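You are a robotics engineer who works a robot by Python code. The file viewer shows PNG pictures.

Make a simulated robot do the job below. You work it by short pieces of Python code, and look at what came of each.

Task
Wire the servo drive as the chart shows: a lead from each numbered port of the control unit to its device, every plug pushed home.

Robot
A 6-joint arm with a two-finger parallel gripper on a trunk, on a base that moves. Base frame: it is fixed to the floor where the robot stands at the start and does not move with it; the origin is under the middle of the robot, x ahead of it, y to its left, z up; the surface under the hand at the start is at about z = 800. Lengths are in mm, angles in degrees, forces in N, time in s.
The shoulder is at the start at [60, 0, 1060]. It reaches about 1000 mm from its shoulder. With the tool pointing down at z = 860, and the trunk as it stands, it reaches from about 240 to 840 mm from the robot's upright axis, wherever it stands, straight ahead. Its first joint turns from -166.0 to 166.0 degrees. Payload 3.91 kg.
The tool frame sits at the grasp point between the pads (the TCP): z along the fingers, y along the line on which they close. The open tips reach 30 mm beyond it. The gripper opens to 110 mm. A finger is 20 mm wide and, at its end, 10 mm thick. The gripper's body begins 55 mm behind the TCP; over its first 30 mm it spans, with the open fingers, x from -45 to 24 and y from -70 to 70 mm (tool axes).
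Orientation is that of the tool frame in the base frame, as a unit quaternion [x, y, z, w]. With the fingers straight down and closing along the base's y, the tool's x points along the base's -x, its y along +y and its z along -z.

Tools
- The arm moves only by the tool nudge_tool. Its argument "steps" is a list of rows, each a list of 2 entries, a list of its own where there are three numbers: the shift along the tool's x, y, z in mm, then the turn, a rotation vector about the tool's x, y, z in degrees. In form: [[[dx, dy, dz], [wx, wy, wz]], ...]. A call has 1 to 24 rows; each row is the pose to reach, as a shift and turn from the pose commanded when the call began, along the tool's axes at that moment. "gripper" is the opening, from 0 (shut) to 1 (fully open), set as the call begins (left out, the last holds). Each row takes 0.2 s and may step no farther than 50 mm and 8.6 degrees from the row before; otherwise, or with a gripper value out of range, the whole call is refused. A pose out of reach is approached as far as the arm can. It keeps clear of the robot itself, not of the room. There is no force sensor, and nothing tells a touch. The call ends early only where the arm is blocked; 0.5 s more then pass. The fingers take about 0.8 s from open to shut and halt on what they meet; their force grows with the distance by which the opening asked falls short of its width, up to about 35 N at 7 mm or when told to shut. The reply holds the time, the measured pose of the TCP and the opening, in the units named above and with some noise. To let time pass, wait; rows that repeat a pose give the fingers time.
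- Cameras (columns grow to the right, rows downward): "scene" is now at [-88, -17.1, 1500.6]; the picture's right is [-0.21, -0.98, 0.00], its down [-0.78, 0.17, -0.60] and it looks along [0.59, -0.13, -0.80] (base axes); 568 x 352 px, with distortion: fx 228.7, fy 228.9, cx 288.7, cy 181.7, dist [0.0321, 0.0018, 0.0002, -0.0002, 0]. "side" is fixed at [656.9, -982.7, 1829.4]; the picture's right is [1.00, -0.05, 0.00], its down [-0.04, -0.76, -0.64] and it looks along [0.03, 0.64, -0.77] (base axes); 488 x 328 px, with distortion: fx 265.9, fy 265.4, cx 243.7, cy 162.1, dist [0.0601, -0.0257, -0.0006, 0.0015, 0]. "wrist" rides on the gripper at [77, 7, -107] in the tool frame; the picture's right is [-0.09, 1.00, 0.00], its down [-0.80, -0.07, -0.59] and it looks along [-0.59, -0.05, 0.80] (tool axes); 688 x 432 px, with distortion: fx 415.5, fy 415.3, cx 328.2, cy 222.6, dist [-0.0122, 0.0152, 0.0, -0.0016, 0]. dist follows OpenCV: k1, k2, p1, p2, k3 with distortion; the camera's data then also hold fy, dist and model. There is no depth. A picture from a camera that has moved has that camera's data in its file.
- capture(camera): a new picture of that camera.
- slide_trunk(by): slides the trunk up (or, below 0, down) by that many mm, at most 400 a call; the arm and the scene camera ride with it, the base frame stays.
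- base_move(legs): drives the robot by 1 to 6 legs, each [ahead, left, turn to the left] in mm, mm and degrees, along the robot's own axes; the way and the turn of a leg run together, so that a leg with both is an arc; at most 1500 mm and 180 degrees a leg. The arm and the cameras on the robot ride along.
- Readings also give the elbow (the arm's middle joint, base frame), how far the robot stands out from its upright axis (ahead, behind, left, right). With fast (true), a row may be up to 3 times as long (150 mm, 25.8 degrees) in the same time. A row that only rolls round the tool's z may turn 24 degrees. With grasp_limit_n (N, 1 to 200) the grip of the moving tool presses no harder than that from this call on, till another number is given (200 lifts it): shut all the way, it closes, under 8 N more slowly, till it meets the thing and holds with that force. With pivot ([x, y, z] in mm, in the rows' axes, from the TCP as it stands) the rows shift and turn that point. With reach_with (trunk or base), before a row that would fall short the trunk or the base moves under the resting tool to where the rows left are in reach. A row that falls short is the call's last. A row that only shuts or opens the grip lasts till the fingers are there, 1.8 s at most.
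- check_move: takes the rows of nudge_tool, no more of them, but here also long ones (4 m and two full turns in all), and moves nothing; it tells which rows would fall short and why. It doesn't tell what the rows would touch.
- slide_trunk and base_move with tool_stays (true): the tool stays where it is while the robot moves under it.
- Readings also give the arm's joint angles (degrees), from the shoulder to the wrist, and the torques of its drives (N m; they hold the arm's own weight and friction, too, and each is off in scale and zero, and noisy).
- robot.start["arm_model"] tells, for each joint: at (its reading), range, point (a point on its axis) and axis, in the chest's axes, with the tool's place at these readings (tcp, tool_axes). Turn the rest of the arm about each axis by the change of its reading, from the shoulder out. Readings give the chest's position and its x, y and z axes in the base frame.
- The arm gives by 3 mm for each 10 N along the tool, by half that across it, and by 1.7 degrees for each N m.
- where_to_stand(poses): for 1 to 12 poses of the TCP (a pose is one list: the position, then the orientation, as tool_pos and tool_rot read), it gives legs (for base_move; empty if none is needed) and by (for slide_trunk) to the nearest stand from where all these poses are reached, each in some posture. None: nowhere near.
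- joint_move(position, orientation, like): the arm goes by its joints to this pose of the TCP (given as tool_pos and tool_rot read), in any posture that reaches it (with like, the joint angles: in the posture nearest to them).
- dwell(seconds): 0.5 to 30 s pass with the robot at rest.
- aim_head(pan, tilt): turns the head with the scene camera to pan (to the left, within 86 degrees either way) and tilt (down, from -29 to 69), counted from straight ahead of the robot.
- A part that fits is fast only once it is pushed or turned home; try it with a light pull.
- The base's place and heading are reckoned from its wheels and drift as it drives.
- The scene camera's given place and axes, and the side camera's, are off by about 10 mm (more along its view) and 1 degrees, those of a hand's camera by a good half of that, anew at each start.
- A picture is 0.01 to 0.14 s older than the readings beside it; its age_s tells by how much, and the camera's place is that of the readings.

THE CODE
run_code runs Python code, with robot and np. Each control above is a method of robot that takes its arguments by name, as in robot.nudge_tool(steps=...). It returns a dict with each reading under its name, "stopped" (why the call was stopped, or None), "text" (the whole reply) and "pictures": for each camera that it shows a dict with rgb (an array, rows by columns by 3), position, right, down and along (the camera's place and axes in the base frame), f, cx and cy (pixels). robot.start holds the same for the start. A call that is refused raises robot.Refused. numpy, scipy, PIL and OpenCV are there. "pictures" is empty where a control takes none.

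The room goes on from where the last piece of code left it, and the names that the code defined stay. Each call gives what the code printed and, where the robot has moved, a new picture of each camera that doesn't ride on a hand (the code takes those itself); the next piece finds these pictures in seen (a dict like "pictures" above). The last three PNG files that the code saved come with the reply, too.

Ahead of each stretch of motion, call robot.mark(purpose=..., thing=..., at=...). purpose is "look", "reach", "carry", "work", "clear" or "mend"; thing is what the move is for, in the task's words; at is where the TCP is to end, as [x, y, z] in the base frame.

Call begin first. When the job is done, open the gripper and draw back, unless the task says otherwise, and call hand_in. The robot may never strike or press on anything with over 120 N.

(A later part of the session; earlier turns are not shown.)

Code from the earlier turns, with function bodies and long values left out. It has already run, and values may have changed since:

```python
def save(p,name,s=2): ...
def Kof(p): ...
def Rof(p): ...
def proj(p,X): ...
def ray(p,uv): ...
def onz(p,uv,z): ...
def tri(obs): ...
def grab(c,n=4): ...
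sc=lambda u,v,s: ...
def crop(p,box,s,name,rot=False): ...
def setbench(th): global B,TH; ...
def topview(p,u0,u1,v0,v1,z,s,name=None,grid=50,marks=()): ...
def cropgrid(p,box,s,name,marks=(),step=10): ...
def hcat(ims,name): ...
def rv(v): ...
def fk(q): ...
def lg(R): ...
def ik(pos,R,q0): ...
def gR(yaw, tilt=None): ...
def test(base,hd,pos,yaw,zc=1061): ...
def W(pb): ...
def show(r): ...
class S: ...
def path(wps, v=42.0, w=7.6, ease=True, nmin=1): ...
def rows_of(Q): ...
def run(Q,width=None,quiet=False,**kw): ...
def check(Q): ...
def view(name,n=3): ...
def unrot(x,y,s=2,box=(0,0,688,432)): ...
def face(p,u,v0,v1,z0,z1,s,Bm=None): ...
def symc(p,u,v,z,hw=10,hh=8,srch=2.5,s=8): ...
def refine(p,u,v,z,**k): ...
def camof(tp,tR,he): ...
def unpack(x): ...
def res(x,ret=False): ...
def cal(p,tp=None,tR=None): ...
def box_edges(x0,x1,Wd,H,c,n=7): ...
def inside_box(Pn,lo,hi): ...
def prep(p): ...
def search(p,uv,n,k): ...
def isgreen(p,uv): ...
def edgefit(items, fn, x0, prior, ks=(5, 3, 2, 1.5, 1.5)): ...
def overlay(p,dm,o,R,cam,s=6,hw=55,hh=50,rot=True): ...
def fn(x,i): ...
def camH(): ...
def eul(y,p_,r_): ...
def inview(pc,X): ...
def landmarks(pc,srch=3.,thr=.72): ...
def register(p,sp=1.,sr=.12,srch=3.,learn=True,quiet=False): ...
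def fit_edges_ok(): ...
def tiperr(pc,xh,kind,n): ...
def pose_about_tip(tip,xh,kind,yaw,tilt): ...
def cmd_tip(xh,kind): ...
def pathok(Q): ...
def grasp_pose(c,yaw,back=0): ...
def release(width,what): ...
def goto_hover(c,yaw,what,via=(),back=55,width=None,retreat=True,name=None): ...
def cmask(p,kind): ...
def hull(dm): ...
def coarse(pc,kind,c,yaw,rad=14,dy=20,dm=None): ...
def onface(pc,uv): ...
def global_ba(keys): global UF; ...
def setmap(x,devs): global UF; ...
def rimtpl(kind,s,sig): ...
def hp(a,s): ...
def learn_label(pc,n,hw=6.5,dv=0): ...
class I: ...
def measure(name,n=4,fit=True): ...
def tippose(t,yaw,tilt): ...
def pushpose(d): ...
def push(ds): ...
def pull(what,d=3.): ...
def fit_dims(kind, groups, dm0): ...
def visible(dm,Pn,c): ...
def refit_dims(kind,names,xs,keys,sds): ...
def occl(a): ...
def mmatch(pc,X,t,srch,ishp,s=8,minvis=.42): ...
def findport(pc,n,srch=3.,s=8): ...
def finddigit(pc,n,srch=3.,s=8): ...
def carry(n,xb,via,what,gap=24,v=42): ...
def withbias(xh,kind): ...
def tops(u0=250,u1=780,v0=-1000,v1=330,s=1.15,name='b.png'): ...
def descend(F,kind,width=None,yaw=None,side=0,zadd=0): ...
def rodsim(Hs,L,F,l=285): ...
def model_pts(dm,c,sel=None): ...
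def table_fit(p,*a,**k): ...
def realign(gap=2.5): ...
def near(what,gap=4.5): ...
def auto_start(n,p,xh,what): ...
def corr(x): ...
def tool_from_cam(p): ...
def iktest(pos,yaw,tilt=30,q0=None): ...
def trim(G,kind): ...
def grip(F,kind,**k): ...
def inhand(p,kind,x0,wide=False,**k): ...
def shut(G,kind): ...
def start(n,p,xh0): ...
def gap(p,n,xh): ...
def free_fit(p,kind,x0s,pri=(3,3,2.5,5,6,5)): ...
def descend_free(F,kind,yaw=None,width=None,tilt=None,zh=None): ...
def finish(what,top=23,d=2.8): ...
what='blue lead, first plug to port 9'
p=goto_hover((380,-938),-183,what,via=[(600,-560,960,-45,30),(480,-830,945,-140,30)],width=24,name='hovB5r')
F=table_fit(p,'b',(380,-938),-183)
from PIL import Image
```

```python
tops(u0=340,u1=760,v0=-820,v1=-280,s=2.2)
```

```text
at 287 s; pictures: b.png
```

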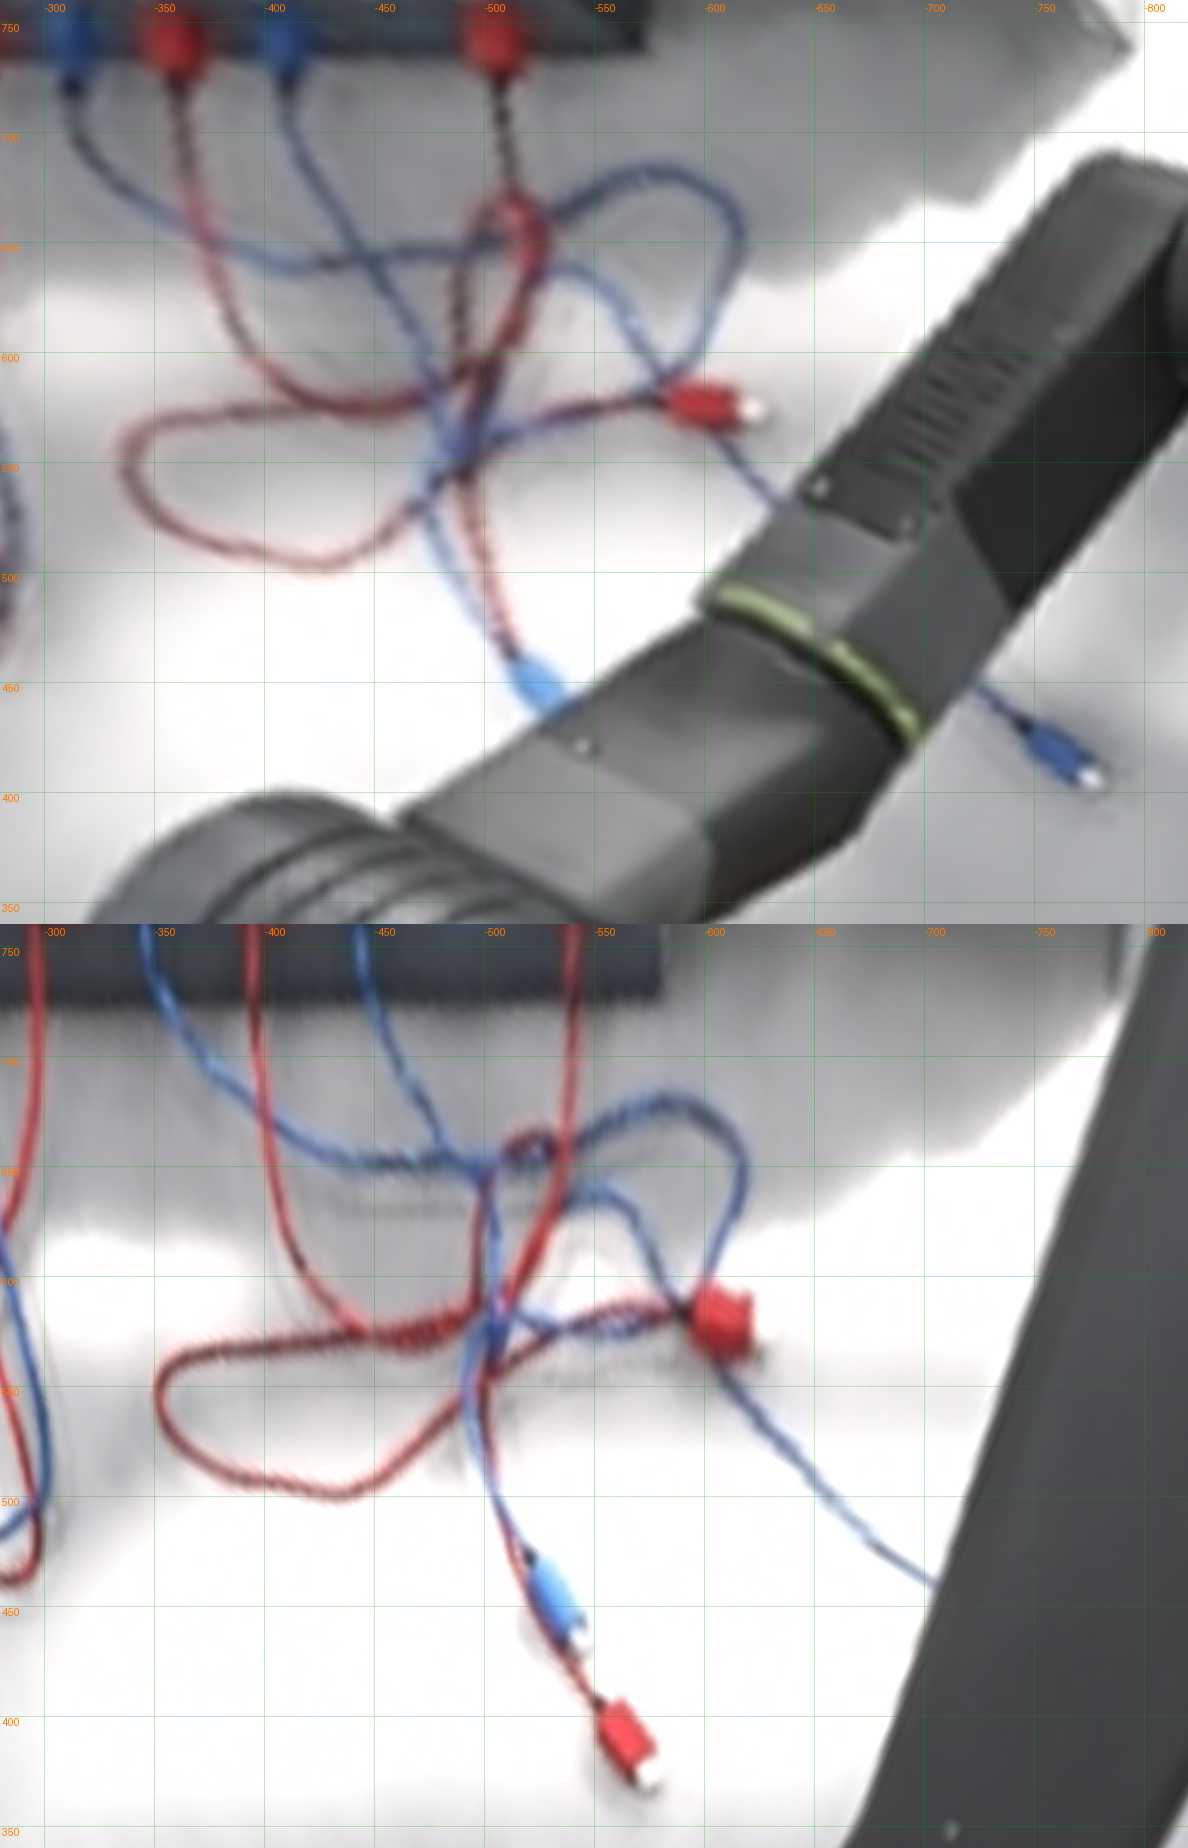

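```python
xh=grip(F,'b'); print(xh)
xb=withbias(xh,'b')
p=carry(9,xb,[(410,-935,875,-176,30),(505,-870,925,-105,30),(575,-700,940,-42,30),(605,-545,912,-8,30)],what)
auto_start(9,p,xh,what)
```

```text
rows 4 end q [  9.  40.  83. -12.  85. 160.] margin [155.  78.  69. 152.  23.  12.] minJ5 85 OK
t 288.2 pos [ 387.9 -932.4  831. ] yaw 173.6 tilt 30.5 w 23.4 q [9.6, 39.8, 0.0, 82.7, -11.8, 85.9, 159.4] stop None
op133 cam-derived minus cmd [-1.11 -0.3  -1.01] [0.28 0.35 0.15]
plug centre [ 374.07 -937.72  807.82 -186.96    0.5     0.  ] n 45 med 0.14 sd [0.59 0.12 0.29 0.22 0.26 0.01]
in hand (open) [ 26.45   0.38 -24.06  -0.29   0.88   0.23]
t 289.0 pos [ 387.9 -932.7  831. ] yaw 173.6 tilt 30.1 w 14.1 q [9.6, 39.6, 0.0, 82.9, -11.9, 85.4, 159.6] stop None
sh134 cam-derived minus cmd [-0.92 -1.32 -1.2 ] [0.06 0.07 0.14]
inhand [ 26.89  -0.09 -23.85   0.04   0.6    0.  ] tip [ 36.69  -0.08 -23.95] n 22 med 0.24 sd [0.57 0.11 0.25 0.24 0.35 0.3 ]
[ 26.894  -0.09  -23.85    0.043   0.6     0.   ]
rows 28 end q [-44.  35.  84. -20.  34.  36.] margin [118.  80.  55. 130.  26.  15.] minJ5 34 OK
t 292.3 pos [ 526.6 -827.5  931.3] yaw -85.8 tilt 29.5 w 14.1 q [-15.1, 24.9, 0.0, 91.5, -33.3, 62.3, 95.2] stop None
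t 296.5 pos [ 670.8 -484.9  872.8] yaw 0.0 tilt 29.7 w 14.0 q [-43.7, 35.0, 0.0, 84.0, -19.4, 34.7, 35.8] stop None
pre_9 cam-derived minus cmd [-2.92 -0.19 -0.71] [-0.1   0.28 -0.05]
reg [('6d', 0.99), ('7d', 0.99), ('8d', 0.99), ('9', 0.92), ('9d', 0.95)] max res px 0.09 shift [-0.24  0.37 -0.  ] [-0.04 -0.    0.02]
inhand [ 26.86   0.04 -23.67   0.05  -0.29   0.  ] tip [ 36.66   0.05 -23.62] n 22 med 0.18 sd [0.57 0.11 0.25 0.23 0.34 0.3 ]
tip - port [-27.31   1.24  -0.56] roll,pitch,yaw [-0.13 -0.   -0.02] act-cmd [-3.16  0.18 -0.72]
t 297.7 pos [ 692.5 -488.4  873.1] yaw 0.0 tilt 29.7 w 14.0 q [-42.6, 37.4, 0.0, 79.6, -17.8, 36.3, 33.2] stop None
near_9 cam-derived minus cmd [-1.88 -2.01  0.11] [-0.08  0.32 -0.06]
reg [('6d', 0.99), ('7d', 0.98), ('8d', 0.99), ('9d', 0.95), ('10d', 0.97)] max res px 0.17 shift [-0.18  1.32 -0.62] [-0.06  0.01 -0.  ]
inhand [ 26.64   0.12 -23.5    0.01  -0.44  -0.  ] tip [ 36.44   0.12 -23.43] n 22 med 0.16 sd [0.56 0.11 0.25 0.23 0.35 0.3 ]
tip - port [-4.23 -0.77 -0.25] roll,pitch,yaw [-0.14  0.04 -0.05] act-cmd [-2.06 -0.69 -0.51]
torq [-0.42, -21.71, 0.24, -7.97, -1.13, -0.53, -0.02]
tip - port [-4.45 -0.69 -0.06] roll,pitch,yaw [-0.14 -0.11 -0.05] act-cmd [-2.06 -0.69 -0.51]
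t 298.8 pos [ 703.5 -487.   872.6] yaw -0.1 tilt 29.7 w 14.1 q [-42.3, 38.8, 0.0, 77.3, -17.2, 37.2, 32.3] stop None
push_9_11 cam-derived minus cmd [-6.17 -2.17  0.44] [-0.06  0.86 -0.17]
reg [('7d', 0.99), ('8d', 0.98), ('9d', 0.94), ('10d', 0.96)] max res px 0.18 shift [-0.59  1.26 -0.24] [-0.04  0.   -0.  ]
inhand [ 26.56  -0.01 -23.25  -0.01  -3.5   -0.  ] tip [ 36.34  -0.01 -22.65] n 22 med 0.15 sd [0.55 0.11 0.24 0.24 0.37 0.3 ]
tip - port [ 6.07 -0.1  -0.6 ] roll,pitch,yaw [-0.11 -0.19 -0.16] act-cmd [-6.76 -0.91  0.2 ]
torq [1.19, -21.15, 0.3, -12.51, -1.78, -2.45, -0.1]
at 299 s; pictures: scene, side, b.png, a.png
```

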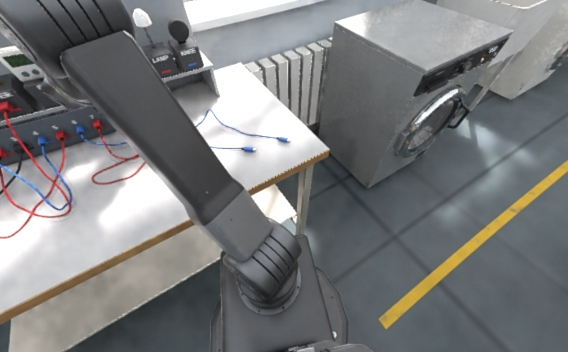

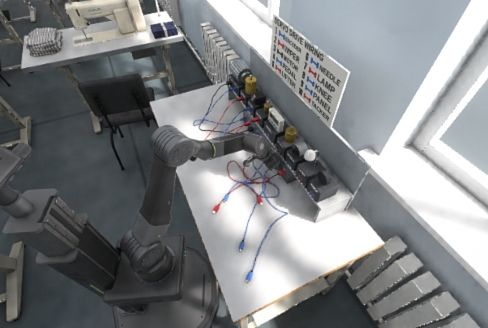

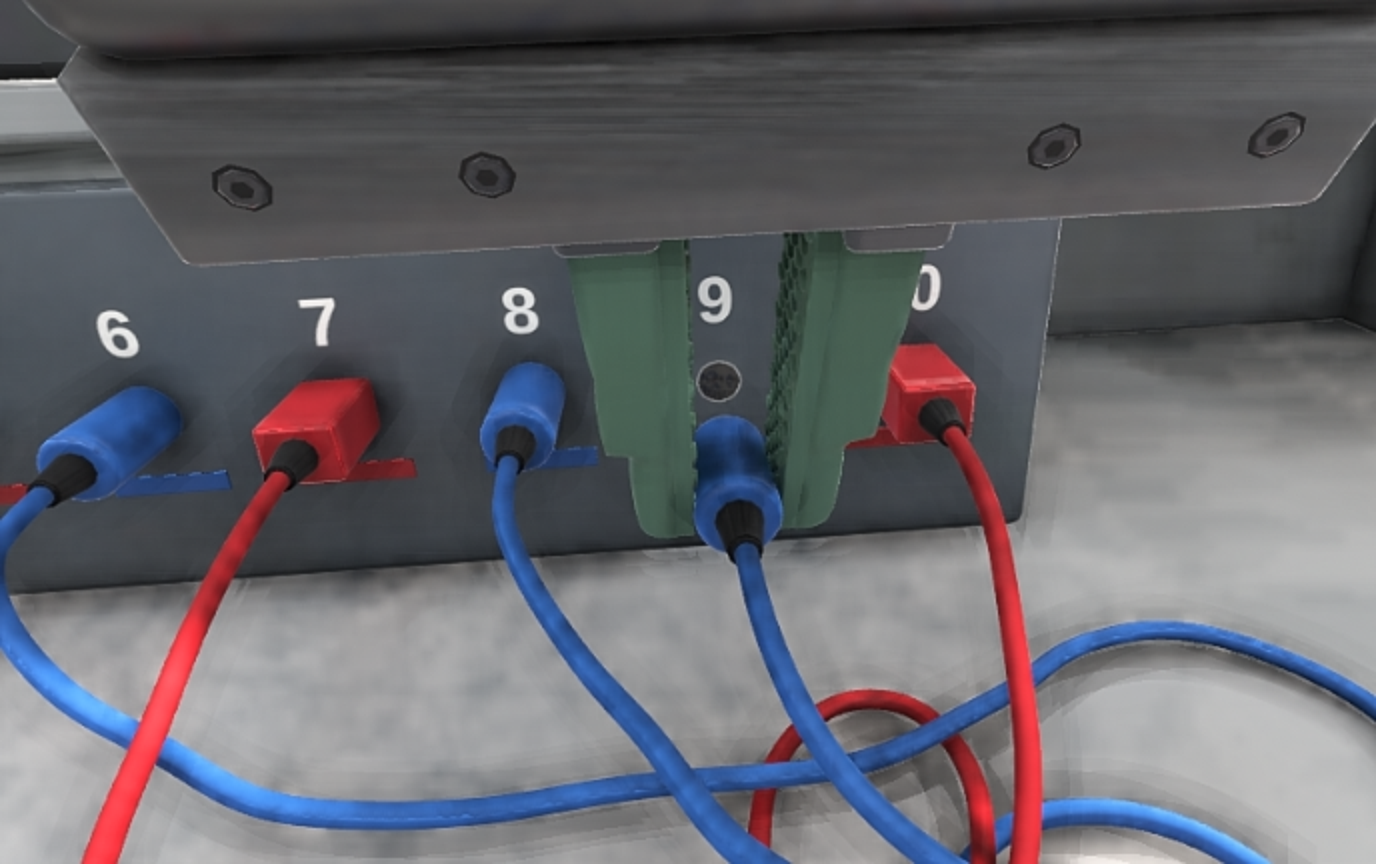

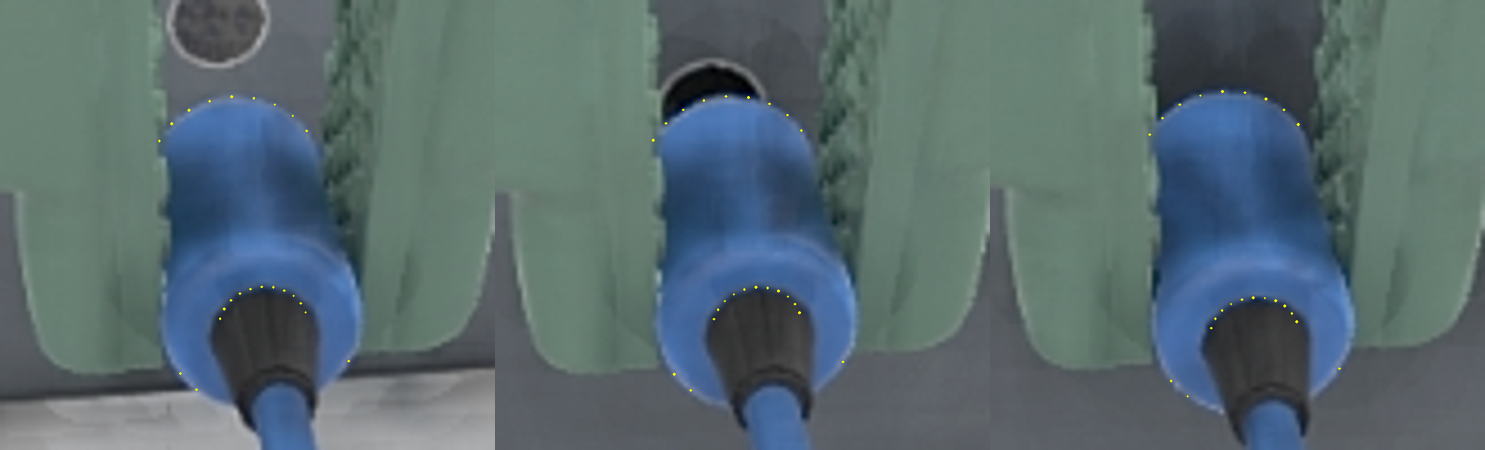

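```python
finish(what,top=21.5); tops(u0=300,u1=760,v0=-980,v1=-280,s=1.9)
```

```text
t 299.6 pos [ 708.6 -485.8  873. ] yaw 0.2 tilt 29.9 w 14.1 q [-42.1, 39.5, 0.0, 76.2, -16.7, 37.5, 31.6] stop None
push_9_21 cam-derived minus cmd [-12.37  -0.8    2.14] [-0.1   1.58 -0.03]
reg [('7d', 0.99), ('8d', 0.98), ('9d', 0.94), ('10d', 0.96)] max res px 0.13 shift [-0.44 -0.3   0.09] [-0.02 -0.   -0.01]
inhand [ 26.34  -0.01 -23.49  -0.05  -0.56   0.  ] tip [ 36.14  -0.02 -23.4 ] n 22 med 0.14 sd [0.55 0.11 0.25 0.23 0.35 0.3 ]
tip - port [10.23 -0.03  0.01] roll,pitch,yaw [-0.12 -0.18 -0.03] act-cmd [-12.81  -1.1    2.23]
torq [2.62, -19.69, 0.16, -17.35, -2.85, -4.96, -0.09]
GAP before 4.61 after -0.54
t 300.4 pos [ 708.4 -485.7  872.9] yaw -0.0 tilt 30.1 w 14.1 q [-42.2, 38.8, 0.0, 77.2, -17.5, 36.8, 32.5] stop None
pull_9 cam-derived minus cmd [ 1.56 -0.13 -0.48] [-0.05 -0.22 -0.09]
reg [('7d', 0.99), ('8d', 0.98), ('9d', 0.94), ('10d', 0.96)] max res px 0.18 shift [-0.93 -0.55 -0.24] [-0.04  0.   -0.02]
inhand [ 26.35   0.02 -23.51  -0.08  -0.28   0.  ] tip [ 36.15   0.01 -23.46] n 22 med 0.14 sd [0.55 0.11 0.24 0.23 0.35 0.3 ]
tip - port [10.35 -0.03  0.15] roll,pitch,yaw [-0.09 -0.54 -0.09] act-cmd [ 0.63 -0.69 -0.72]
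torq [-1.31, -21.77, 0.28, -5.96, -0.51, 0.39, -0.05]
PULL moved 0.12
GAP pulled -0.78
at 300 s; pictures: scene, side, a.png, b.png
```

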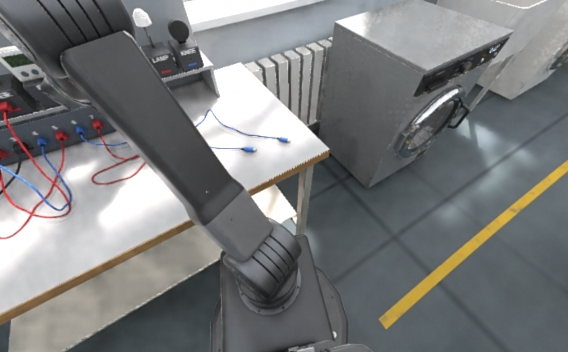

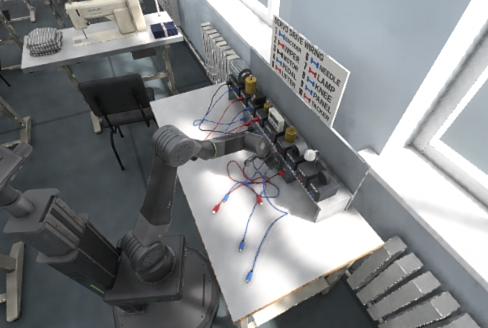

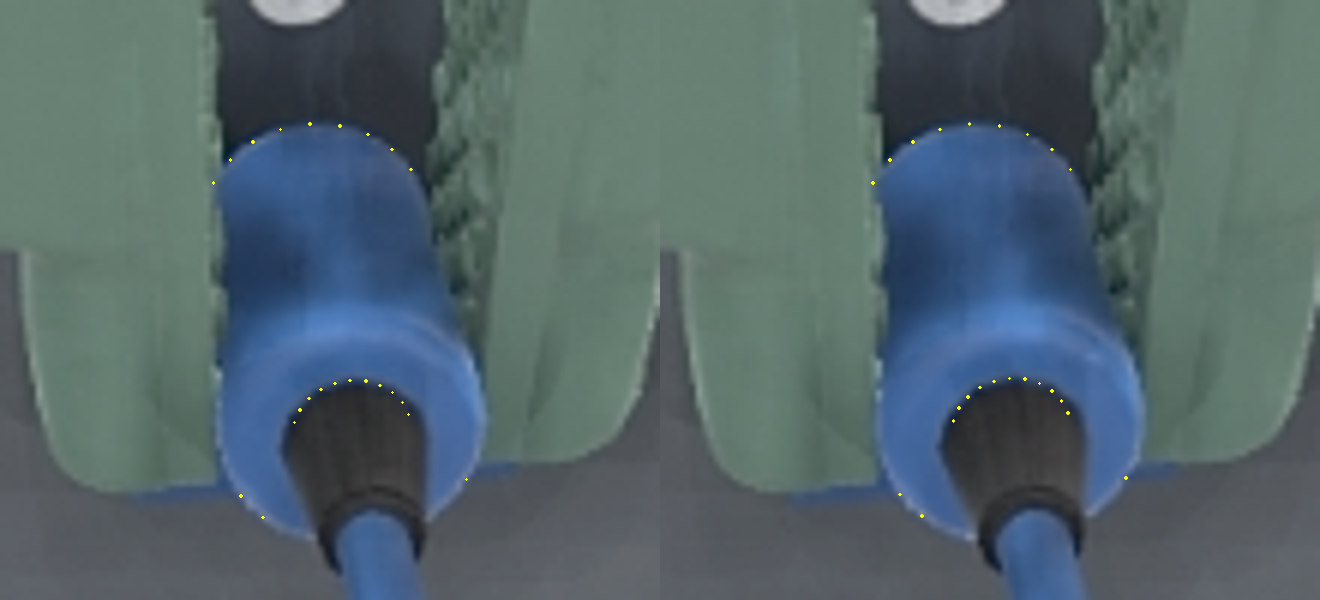

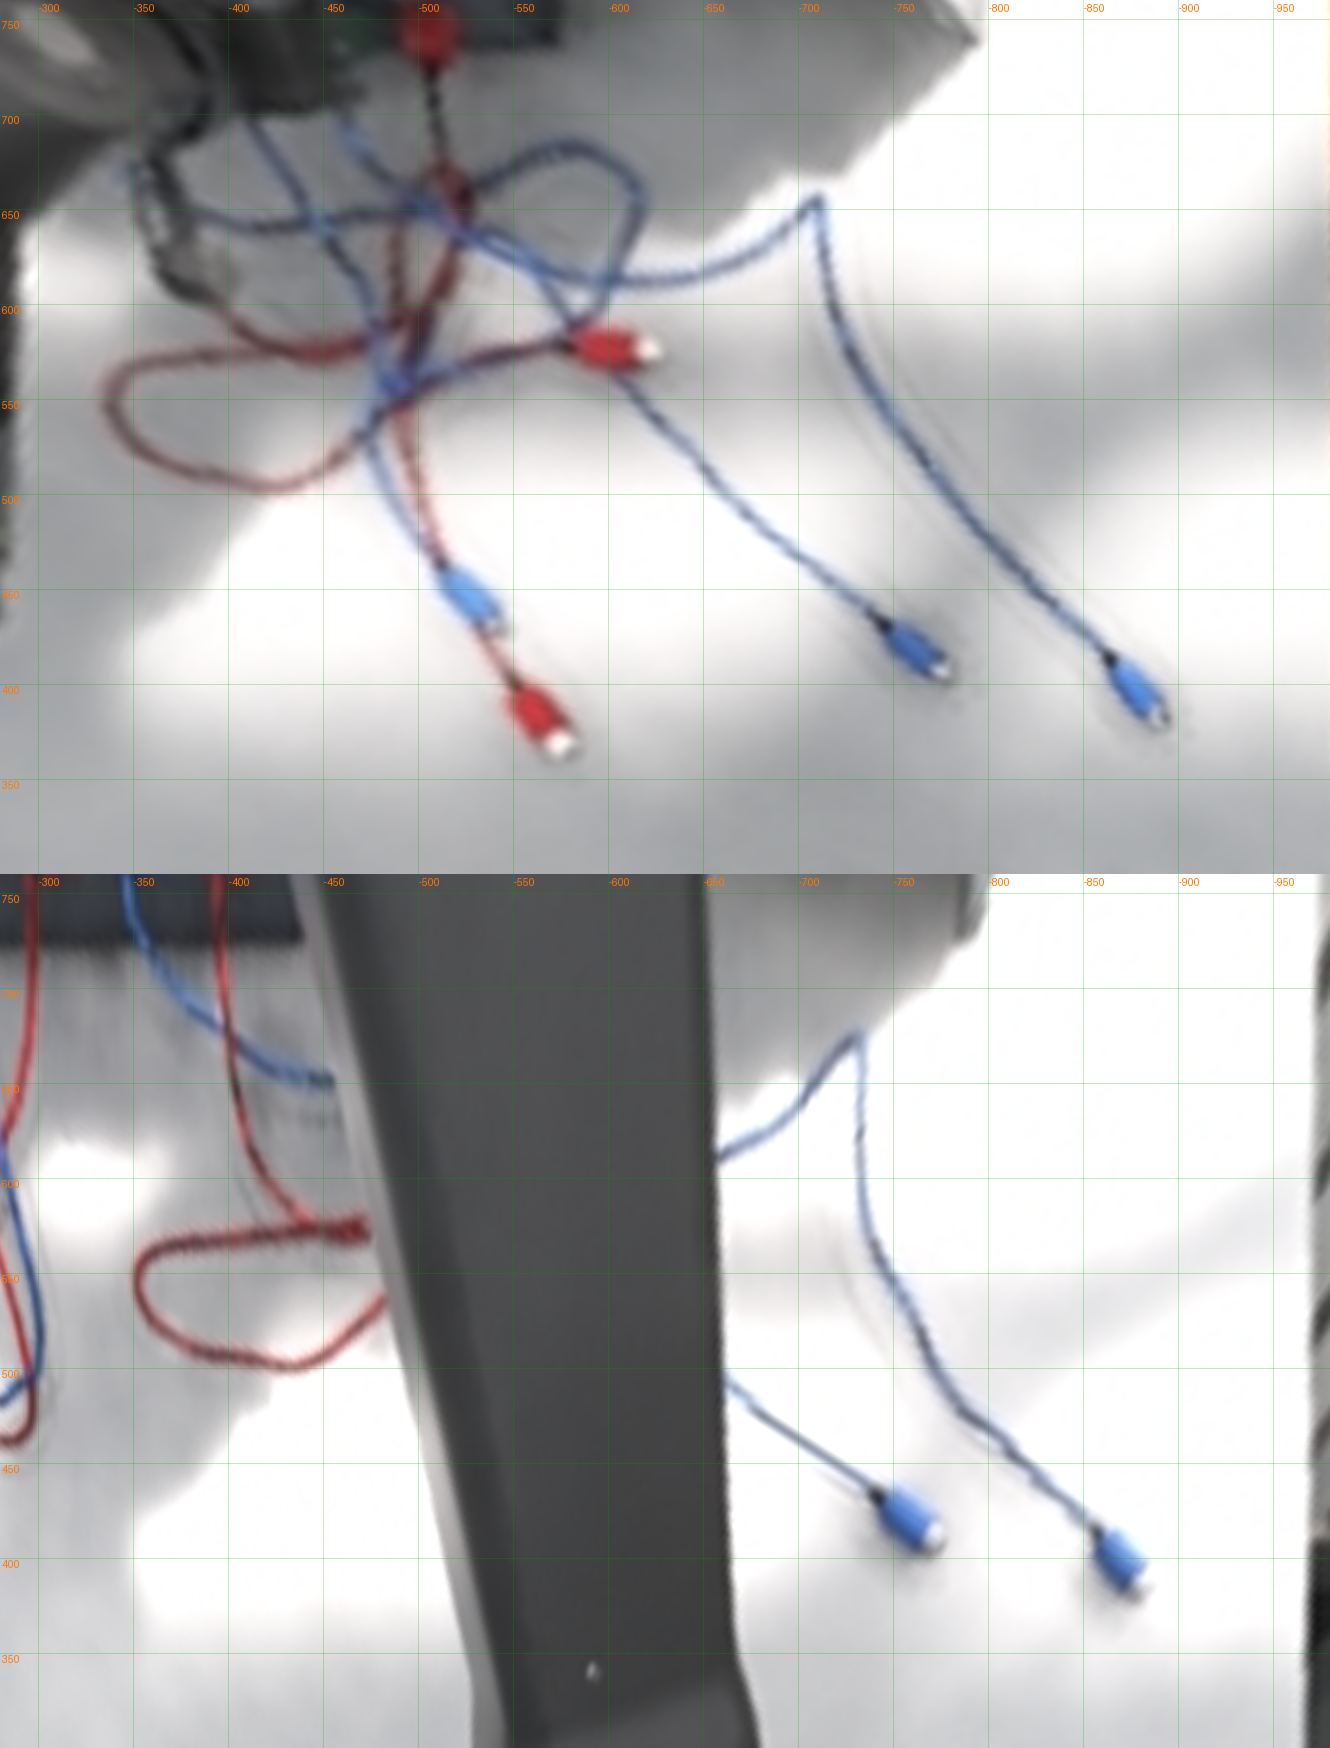

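```python
release(23,what)
what='blue lead 9, second plug to PANEL'
p=goto_hover((396,-877),-142,what,via=[(610,-560,965,-35,30),(500,-760,965,-110,30)],width=28,name='hovB5l')
F=table_fit(p,'b',(396,-877),-142); F['im'].save('a.png'); crop(p,(0,0,688,432),2,'b.png',True)
```

```text
rows 22 end q [ -9.  29.  93. -23.  79. 138.] margin [119.  81.  59. 132.  30.  34.] minJ5 39 OK
t 306.5 pos [ 429.2 -846.7  879.6] yaw -141.6 tilt 30.1 w 28.4 q [-8.5, 29.2, 0.0, 92.9, -23.2, 79.1, 137.5] stop None
hovB5l cam-derived minus cmd [-0.57 -1.81 -0.33] [0.26 0.42 0.2 ]
plug centre [ 392.79 -876.09  807.55 -141.53    0.24    0.  ] n 47 med 0.16 sd [0.54 0.36 0.45 0.26 0.32 0.01]
at 307 s; pictures: scene, side, a.png, b.png
```

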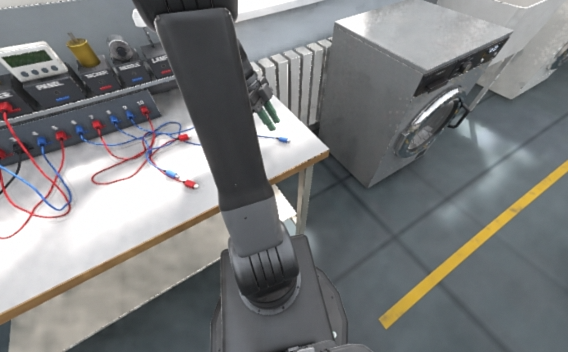

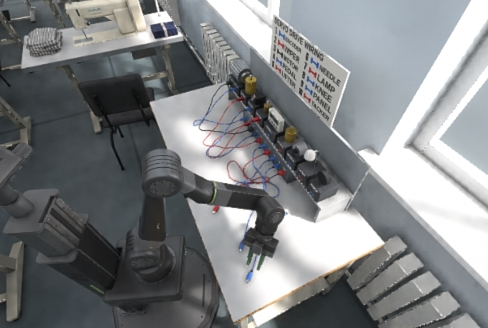

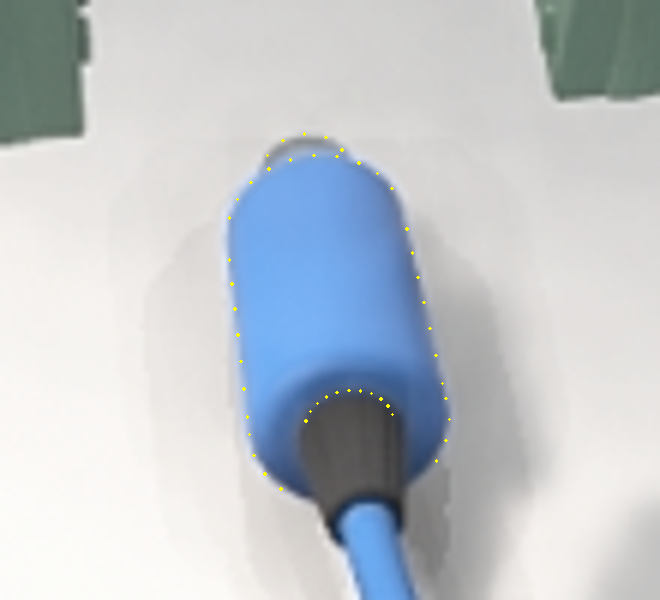

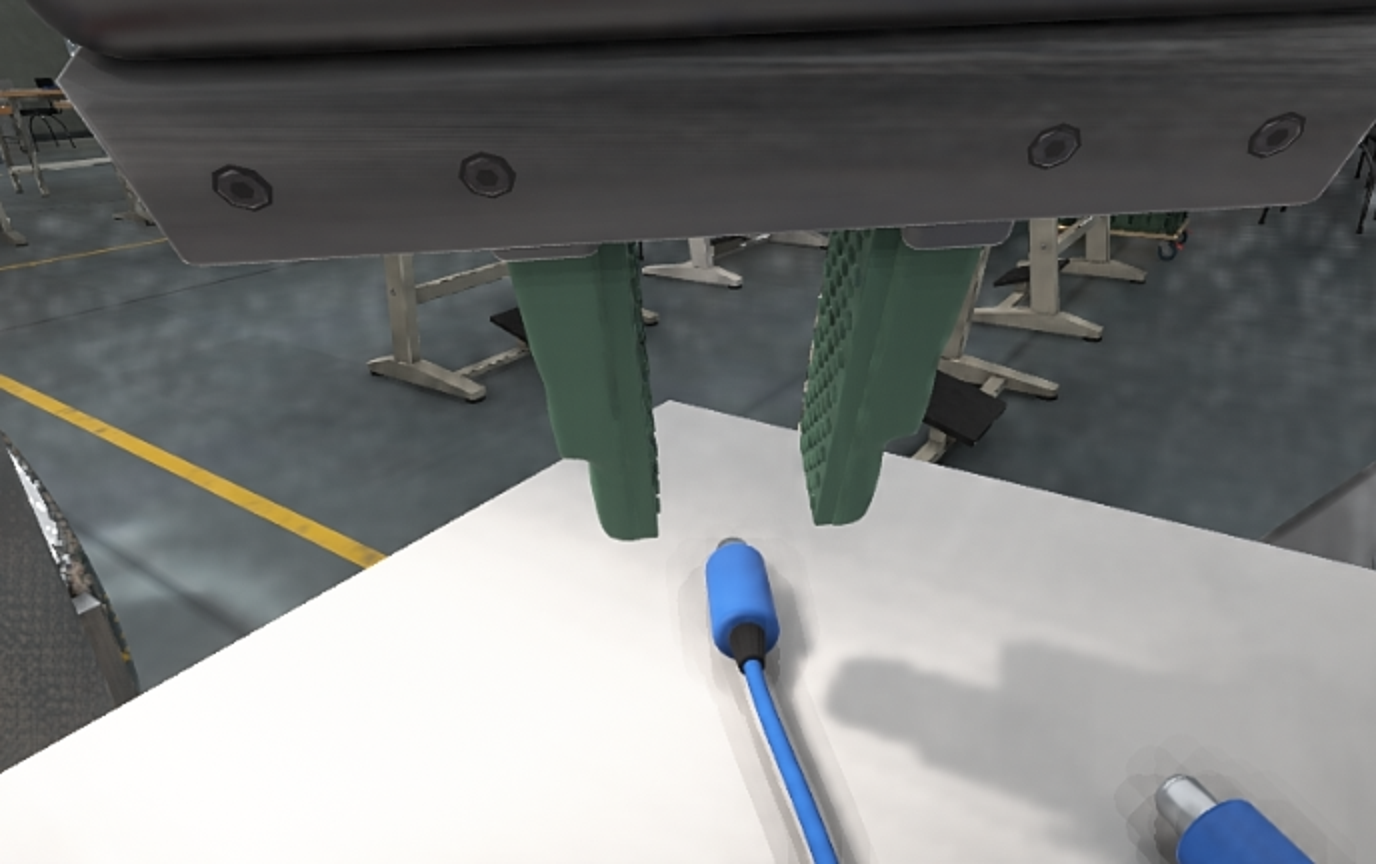

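```python
xh=grip(F,'b'); print(xh)
xb=withbias(xh,'b')
via=[(420,-840,900,-136,30),(470,-720,1110,-95,30),(440,-500,1170,-50,30),(450,-360,1090,-18,30),(560,-365,1010,-4,30)]
Q=path(via+[(668,-379,984,0,30)]); print('max chord',np.linalg.norm(Q[:,:3]-[690,-495,849],axis=1).max()); pathok(Q)
p=carry('PANEL',xb,via,what)
auto_start('PANEL',p,xh,what)
```

```text
rows 4 end q [ -6.  32. 100. -25.  70. 140.] margin [155.  86.  52. 139.  38.  32.] minJ5 70 OK
t 307.7 pos [ 405.2 -861.6  831.4] yaw -141.6 tilt 30.1 w 28.4 q [-5.8, 31.7, 0.0, 99.3, -25.3, 70.1, 139.2] stop None
op141 cam-derived minus cmd [-0.29 -1.58 -0.54] [ 0.28  0.43 -0.31]
plug centre [ 393.1  -875.75  807.8  -141.43    0.16   -0.  ] n 47 med 0.20 sd [0.48 0.33 0.29 0.22 0.28 0.01]
in hand (open) [ 26.72   0.31 -24.38   0.41   0.32   0.48]
t 308.5 pos [ 405.  -861.   831.6] yaw -141.1 tilt 30.2 w 14.4 q [-5.9, 31.6, 0.0, 99.5, -25.4, 69.9, 139.0] stop None
sh142 cam-derived minus cmd [-0.1  -1.16 -0.2 ] [0.25 0.52 0.32]
inhand [ 27.08  -0.05 -24.27   0.06   0.     0.  ] tip [ 36.88  -0.04 -24.27] n 23 med 0.33 sd [0.57 0.11 0.26 0.23 0.36 0.3 ]
[ 27.076  -0.051 -24.269   0.055   0.001   0.   ]
max chord 460.7974078281608
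rows 26 end q [-55.  34.  67. -20.  55.  41.] margin [ 87.  84.  53. 134.  13.  34.] minJ5 55 OK
rows 26 end q [-55.  35.  65. -20.  56.  41.] margin [ 87.  83.  53. 134.  13.  34.] minJ5 56 OK
t 312.2 pos [ 443.8 -554.3 1164. ] yaw -61.9 tilt 29.5 w 14.4 q [-56.5, 6.0, 0.0, 75.0, -30.0, 101.4, 91.8] stop None
t 316.1 pos [ 669.9 -371.1  983.8] yaw 0.2 tilt 29.8 w 14.4 q [-54.6, 34.0, 0.0, 66.4, -19.0, 55.4, 40.9] stop None
pre_PANEL cam-derived minus cmd [-2.82 -2.16 -0.55] [ 0.31  0.14 -0.07]
reg [('3d', 0.97), ('4d', 0.99), ('5d', 0.98), ('6d', 0.99), ('7d', 0.99), ('8d', 0.99), ('9d', 0.97), ('10d', 0.98), ('PANEL', 0.89), ('PANELd', 0.99), ('WIPERd', 0.98), ('TACKER', 0.93), ('TACKERd', 0.98)] max res px 0.24 shift [-0.42  1.12 -0.2 ] [-0.02  0.22 -0.05]
inhand [ 27.19  -0.14 -24.12  -0.01  -0.42   0.  ] tip [ 36.99  -0.14 -24.05] n 23 med 0.23 sd [0.57 0.11 0.25 0.23 0.35 0.3 ]
tip - port [-27.29  -0.08  -0.78] roll,pitch,yaw [ 0.29 -0.06 -0.12] act-cmd [-3.24 -1.04 -0.76]
t 317.0 pos [ 691.4 -372.   982.7] yaw 0.1 tilt 29.8 w 14.4 q [-53.4, 36.5, 0.0, 62.1, -18.1, 56.6, 38.9] stop None
near_PANEL cam-derived minus cmd [-2.2  -2.25 -0.69] [ 0.33  0.17 -0.08]
reg [('3d', 0.97), ('4d', 0.99), ('5d', 0.98), ('6d', 0.99), ('7d', 0.98), ('8d', 0.99), ('9d', 0.97), ('10d', 0.97), ('PANELd', 0.98), ('WIPERd', 0.98), ('TACKER', 0.91), ('TACKERd', 0.98)] max res px 0.29 shift [-1.22  0.94 -0.04] [-0.04  0.2  -0.08]
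inhand [ 27.23  -0.19 -24.07   0.07  -0.59  -0.  ] tip [ 37.03  -0.18 -23.97] n 22 med 0.23 sd [0.56 0.11 0.25 0.23 0.36 0.3 ]
tip - port [-5.54 -1.03 -0.44] roll,pitch,yaw [ 0.29 -0.   -0.11] act-cmd [-3.42 -1.31 -0.74]
torq [-0.2, -23.2, 0.35, -9.28, -1.34, -0.5, 0.0]
tip - port [-5.5  -1.08 -0.36] roll,pitch,yaw [ 0.29 -0.17 -0.11] act-cmd [-3.42 -1.31 -0.74]
t 318.2 pos [ 705.2 -370.8  983.1] yaw -0.2 tilt 29.9 w 14.4 q [-52.9, 38.5, 0.0, 59.0, -18.2, 57.7, 38.2] stop None
push_PANEL_11 cam-derived minus cmd [-4.95 -2.12  0.57] [-0.02  0.51 -0.32]
reg [('3d', 0.97), ('4d', 0.99), ('5d', 0.99), ('6d', 0.98), ('7d', 0.98), ('8d', 0.99), ('9d', 0.97), ('10d', 0.97), ('PANELd', 0.95), ('WIPERd', 0.98), ('TACKER', 0.91), ('TACKERd', 0.98)] max res px 0.29 shift [-1.1   0.85 -0.08] [-0.1   0.24 -0.06]
inhand [ 26.9   -0.06 -24.02  -0.05  -0.39  -0.  ] tip [ 36.7   -0.07 -23.95] n 22 med 0.16 sd [0.57 0.12 0.25 0.24 0.35 0.3 ]
tip - port [ 8.2  -0.09  0.01] roll,pitch,yaw [-0.12 -0.34 -0.32] act-cmd [-6.05 -1.27  0.5 ]
torq [-1.12, -22.29, 0.31, -11.95, -1.52, -2.31, -0.14]
at 318 s; pictures: scene, side, b.png, a.png
```

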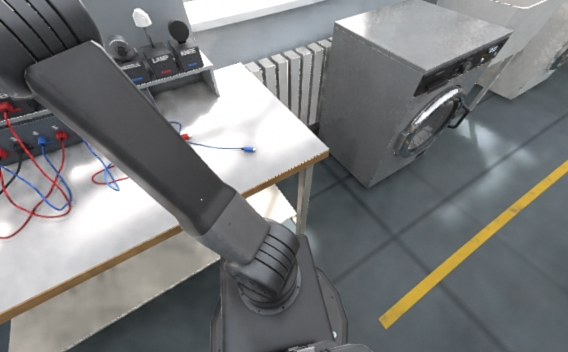

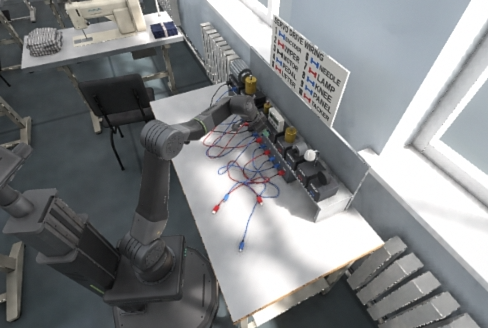

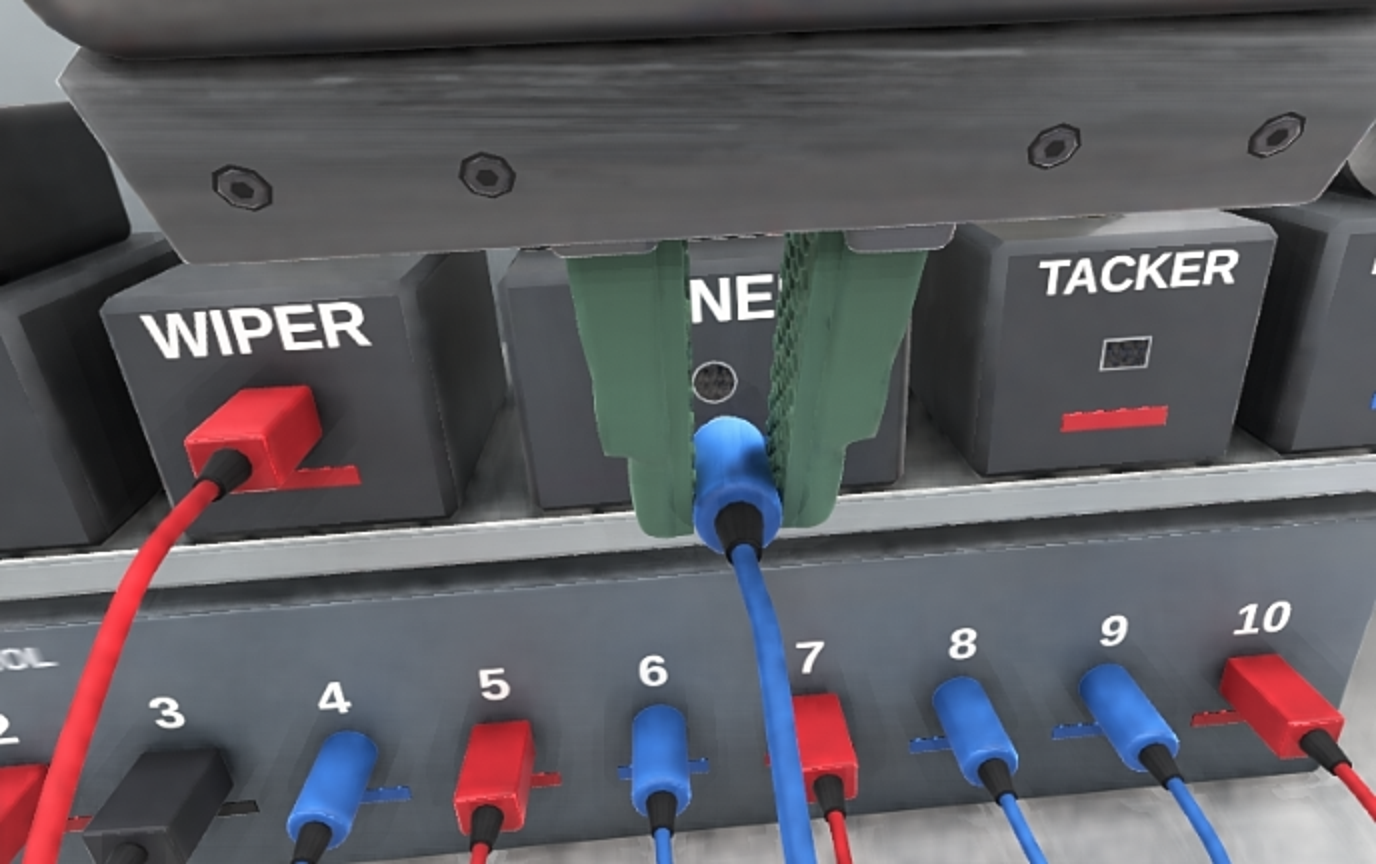

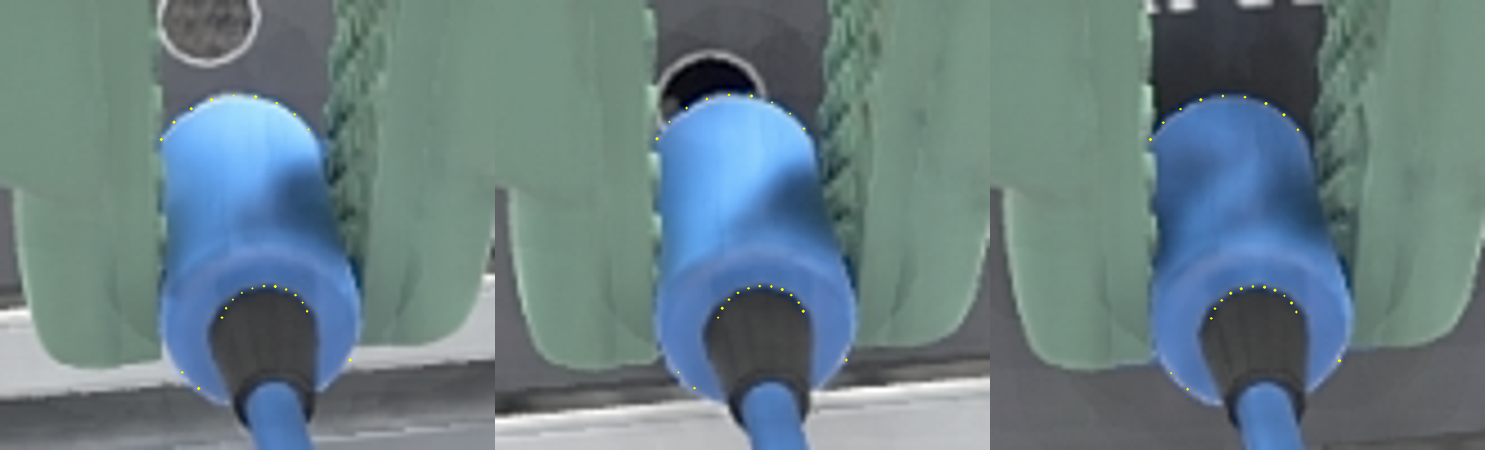

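```python
finish(what,top=20.5); tops(u0=340,u1=760,v0=-820,v1=-280,s=2.2)
```

```text
t 318.8 pos [ 708.5 -369.5  983.5] yaw 0.1 tilt 29.6 w 14.4 q [-52.6, 39.3, 0.0, 57.7, -17.7, 58.7, 37.3] stop None
push_PANEL_20 cam-derived minus cmd [-11.34  -1.51   2.26] [-0.29  1.55 -0.16]
reg [('3d', 0.97), ('4d', 0.99), ('5d', 0.98), ('6d', 0.99), ('7d', 0.98), ('8d', 0.99), ('9d', 0.97), ('PANELd', 0.94), ('WIPERd', 0.97), ('TACKER', 0.9), ('TACKERd', 0.98)] max res px 0.26 shift [-1.4  -0.01 -0.32] [-0.09  0.16 -0.03]
inhand [ 26.87  -0.06 -24.03  -0.03  -0.39   0.  ] tip [ 36.67  -0.06 -23.97] n 22 med 0.15 sd [0.57 0.12 0.25 0.24 0.35 0.3 ]
tip - port [10.61 -0.17 -0.01] roll,pitch,yaw [-0.38 -0.   -0.13] act-cmd [-12.74  -1.52   1.94]
torq [3.59, -18.93, 0.1, -15.91, -2.79, -5.12, -0.1]
GAP before 1.45 after -0.99
t 319.8 pos [ 708.3 -369.9  983.4] yaw 0.4 tilt 29.8 w 14.4 q [-52.7, 38.3, 0.0, 59.0, -17.5, 57.6, 37.2] stop None
pull_PANEL cam-derived minus cmd [ 0.79 -1.88 -1.2 ] [0.21 0.01 0.17]
reg [('3d', 0.97), ('4d', 0.99), ('5d', 0.99), ('6d', 0.99), ('7d', 0.98), ('8d', 0.99), ('9d', 0.97), ('PANELd', 0.94), ('WIPERd', 0.98), ('TACKER', 0.89), ('TACKERd', 0.98)] max res px 0.25 shift [-1.57  0.39  0.33] [-0.09  0.12 -0.04]
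inhand [ 26.89  -0.04 -24.05   0.01  -0.41   0.  ] tip [ 36.69  -0.04 -23.98] n 22 med 0.09 sd [0.57 0.11 0.25 0.23 0.34 0.3 ]
tip - port [10.55 -0.23  0.01] roll,pitch,yaw [ 0.12 -0.24  0.19] act-cmd [-0.77 -1.49 -0.87]
torq [-1.8, -23.16, 0.24, -8.12, -0.52, 0.14, -0.03]
PULL moved -0.05
GAP pulled -0.88
at 320 s; pictures: scene, side, a.png, b.png
```

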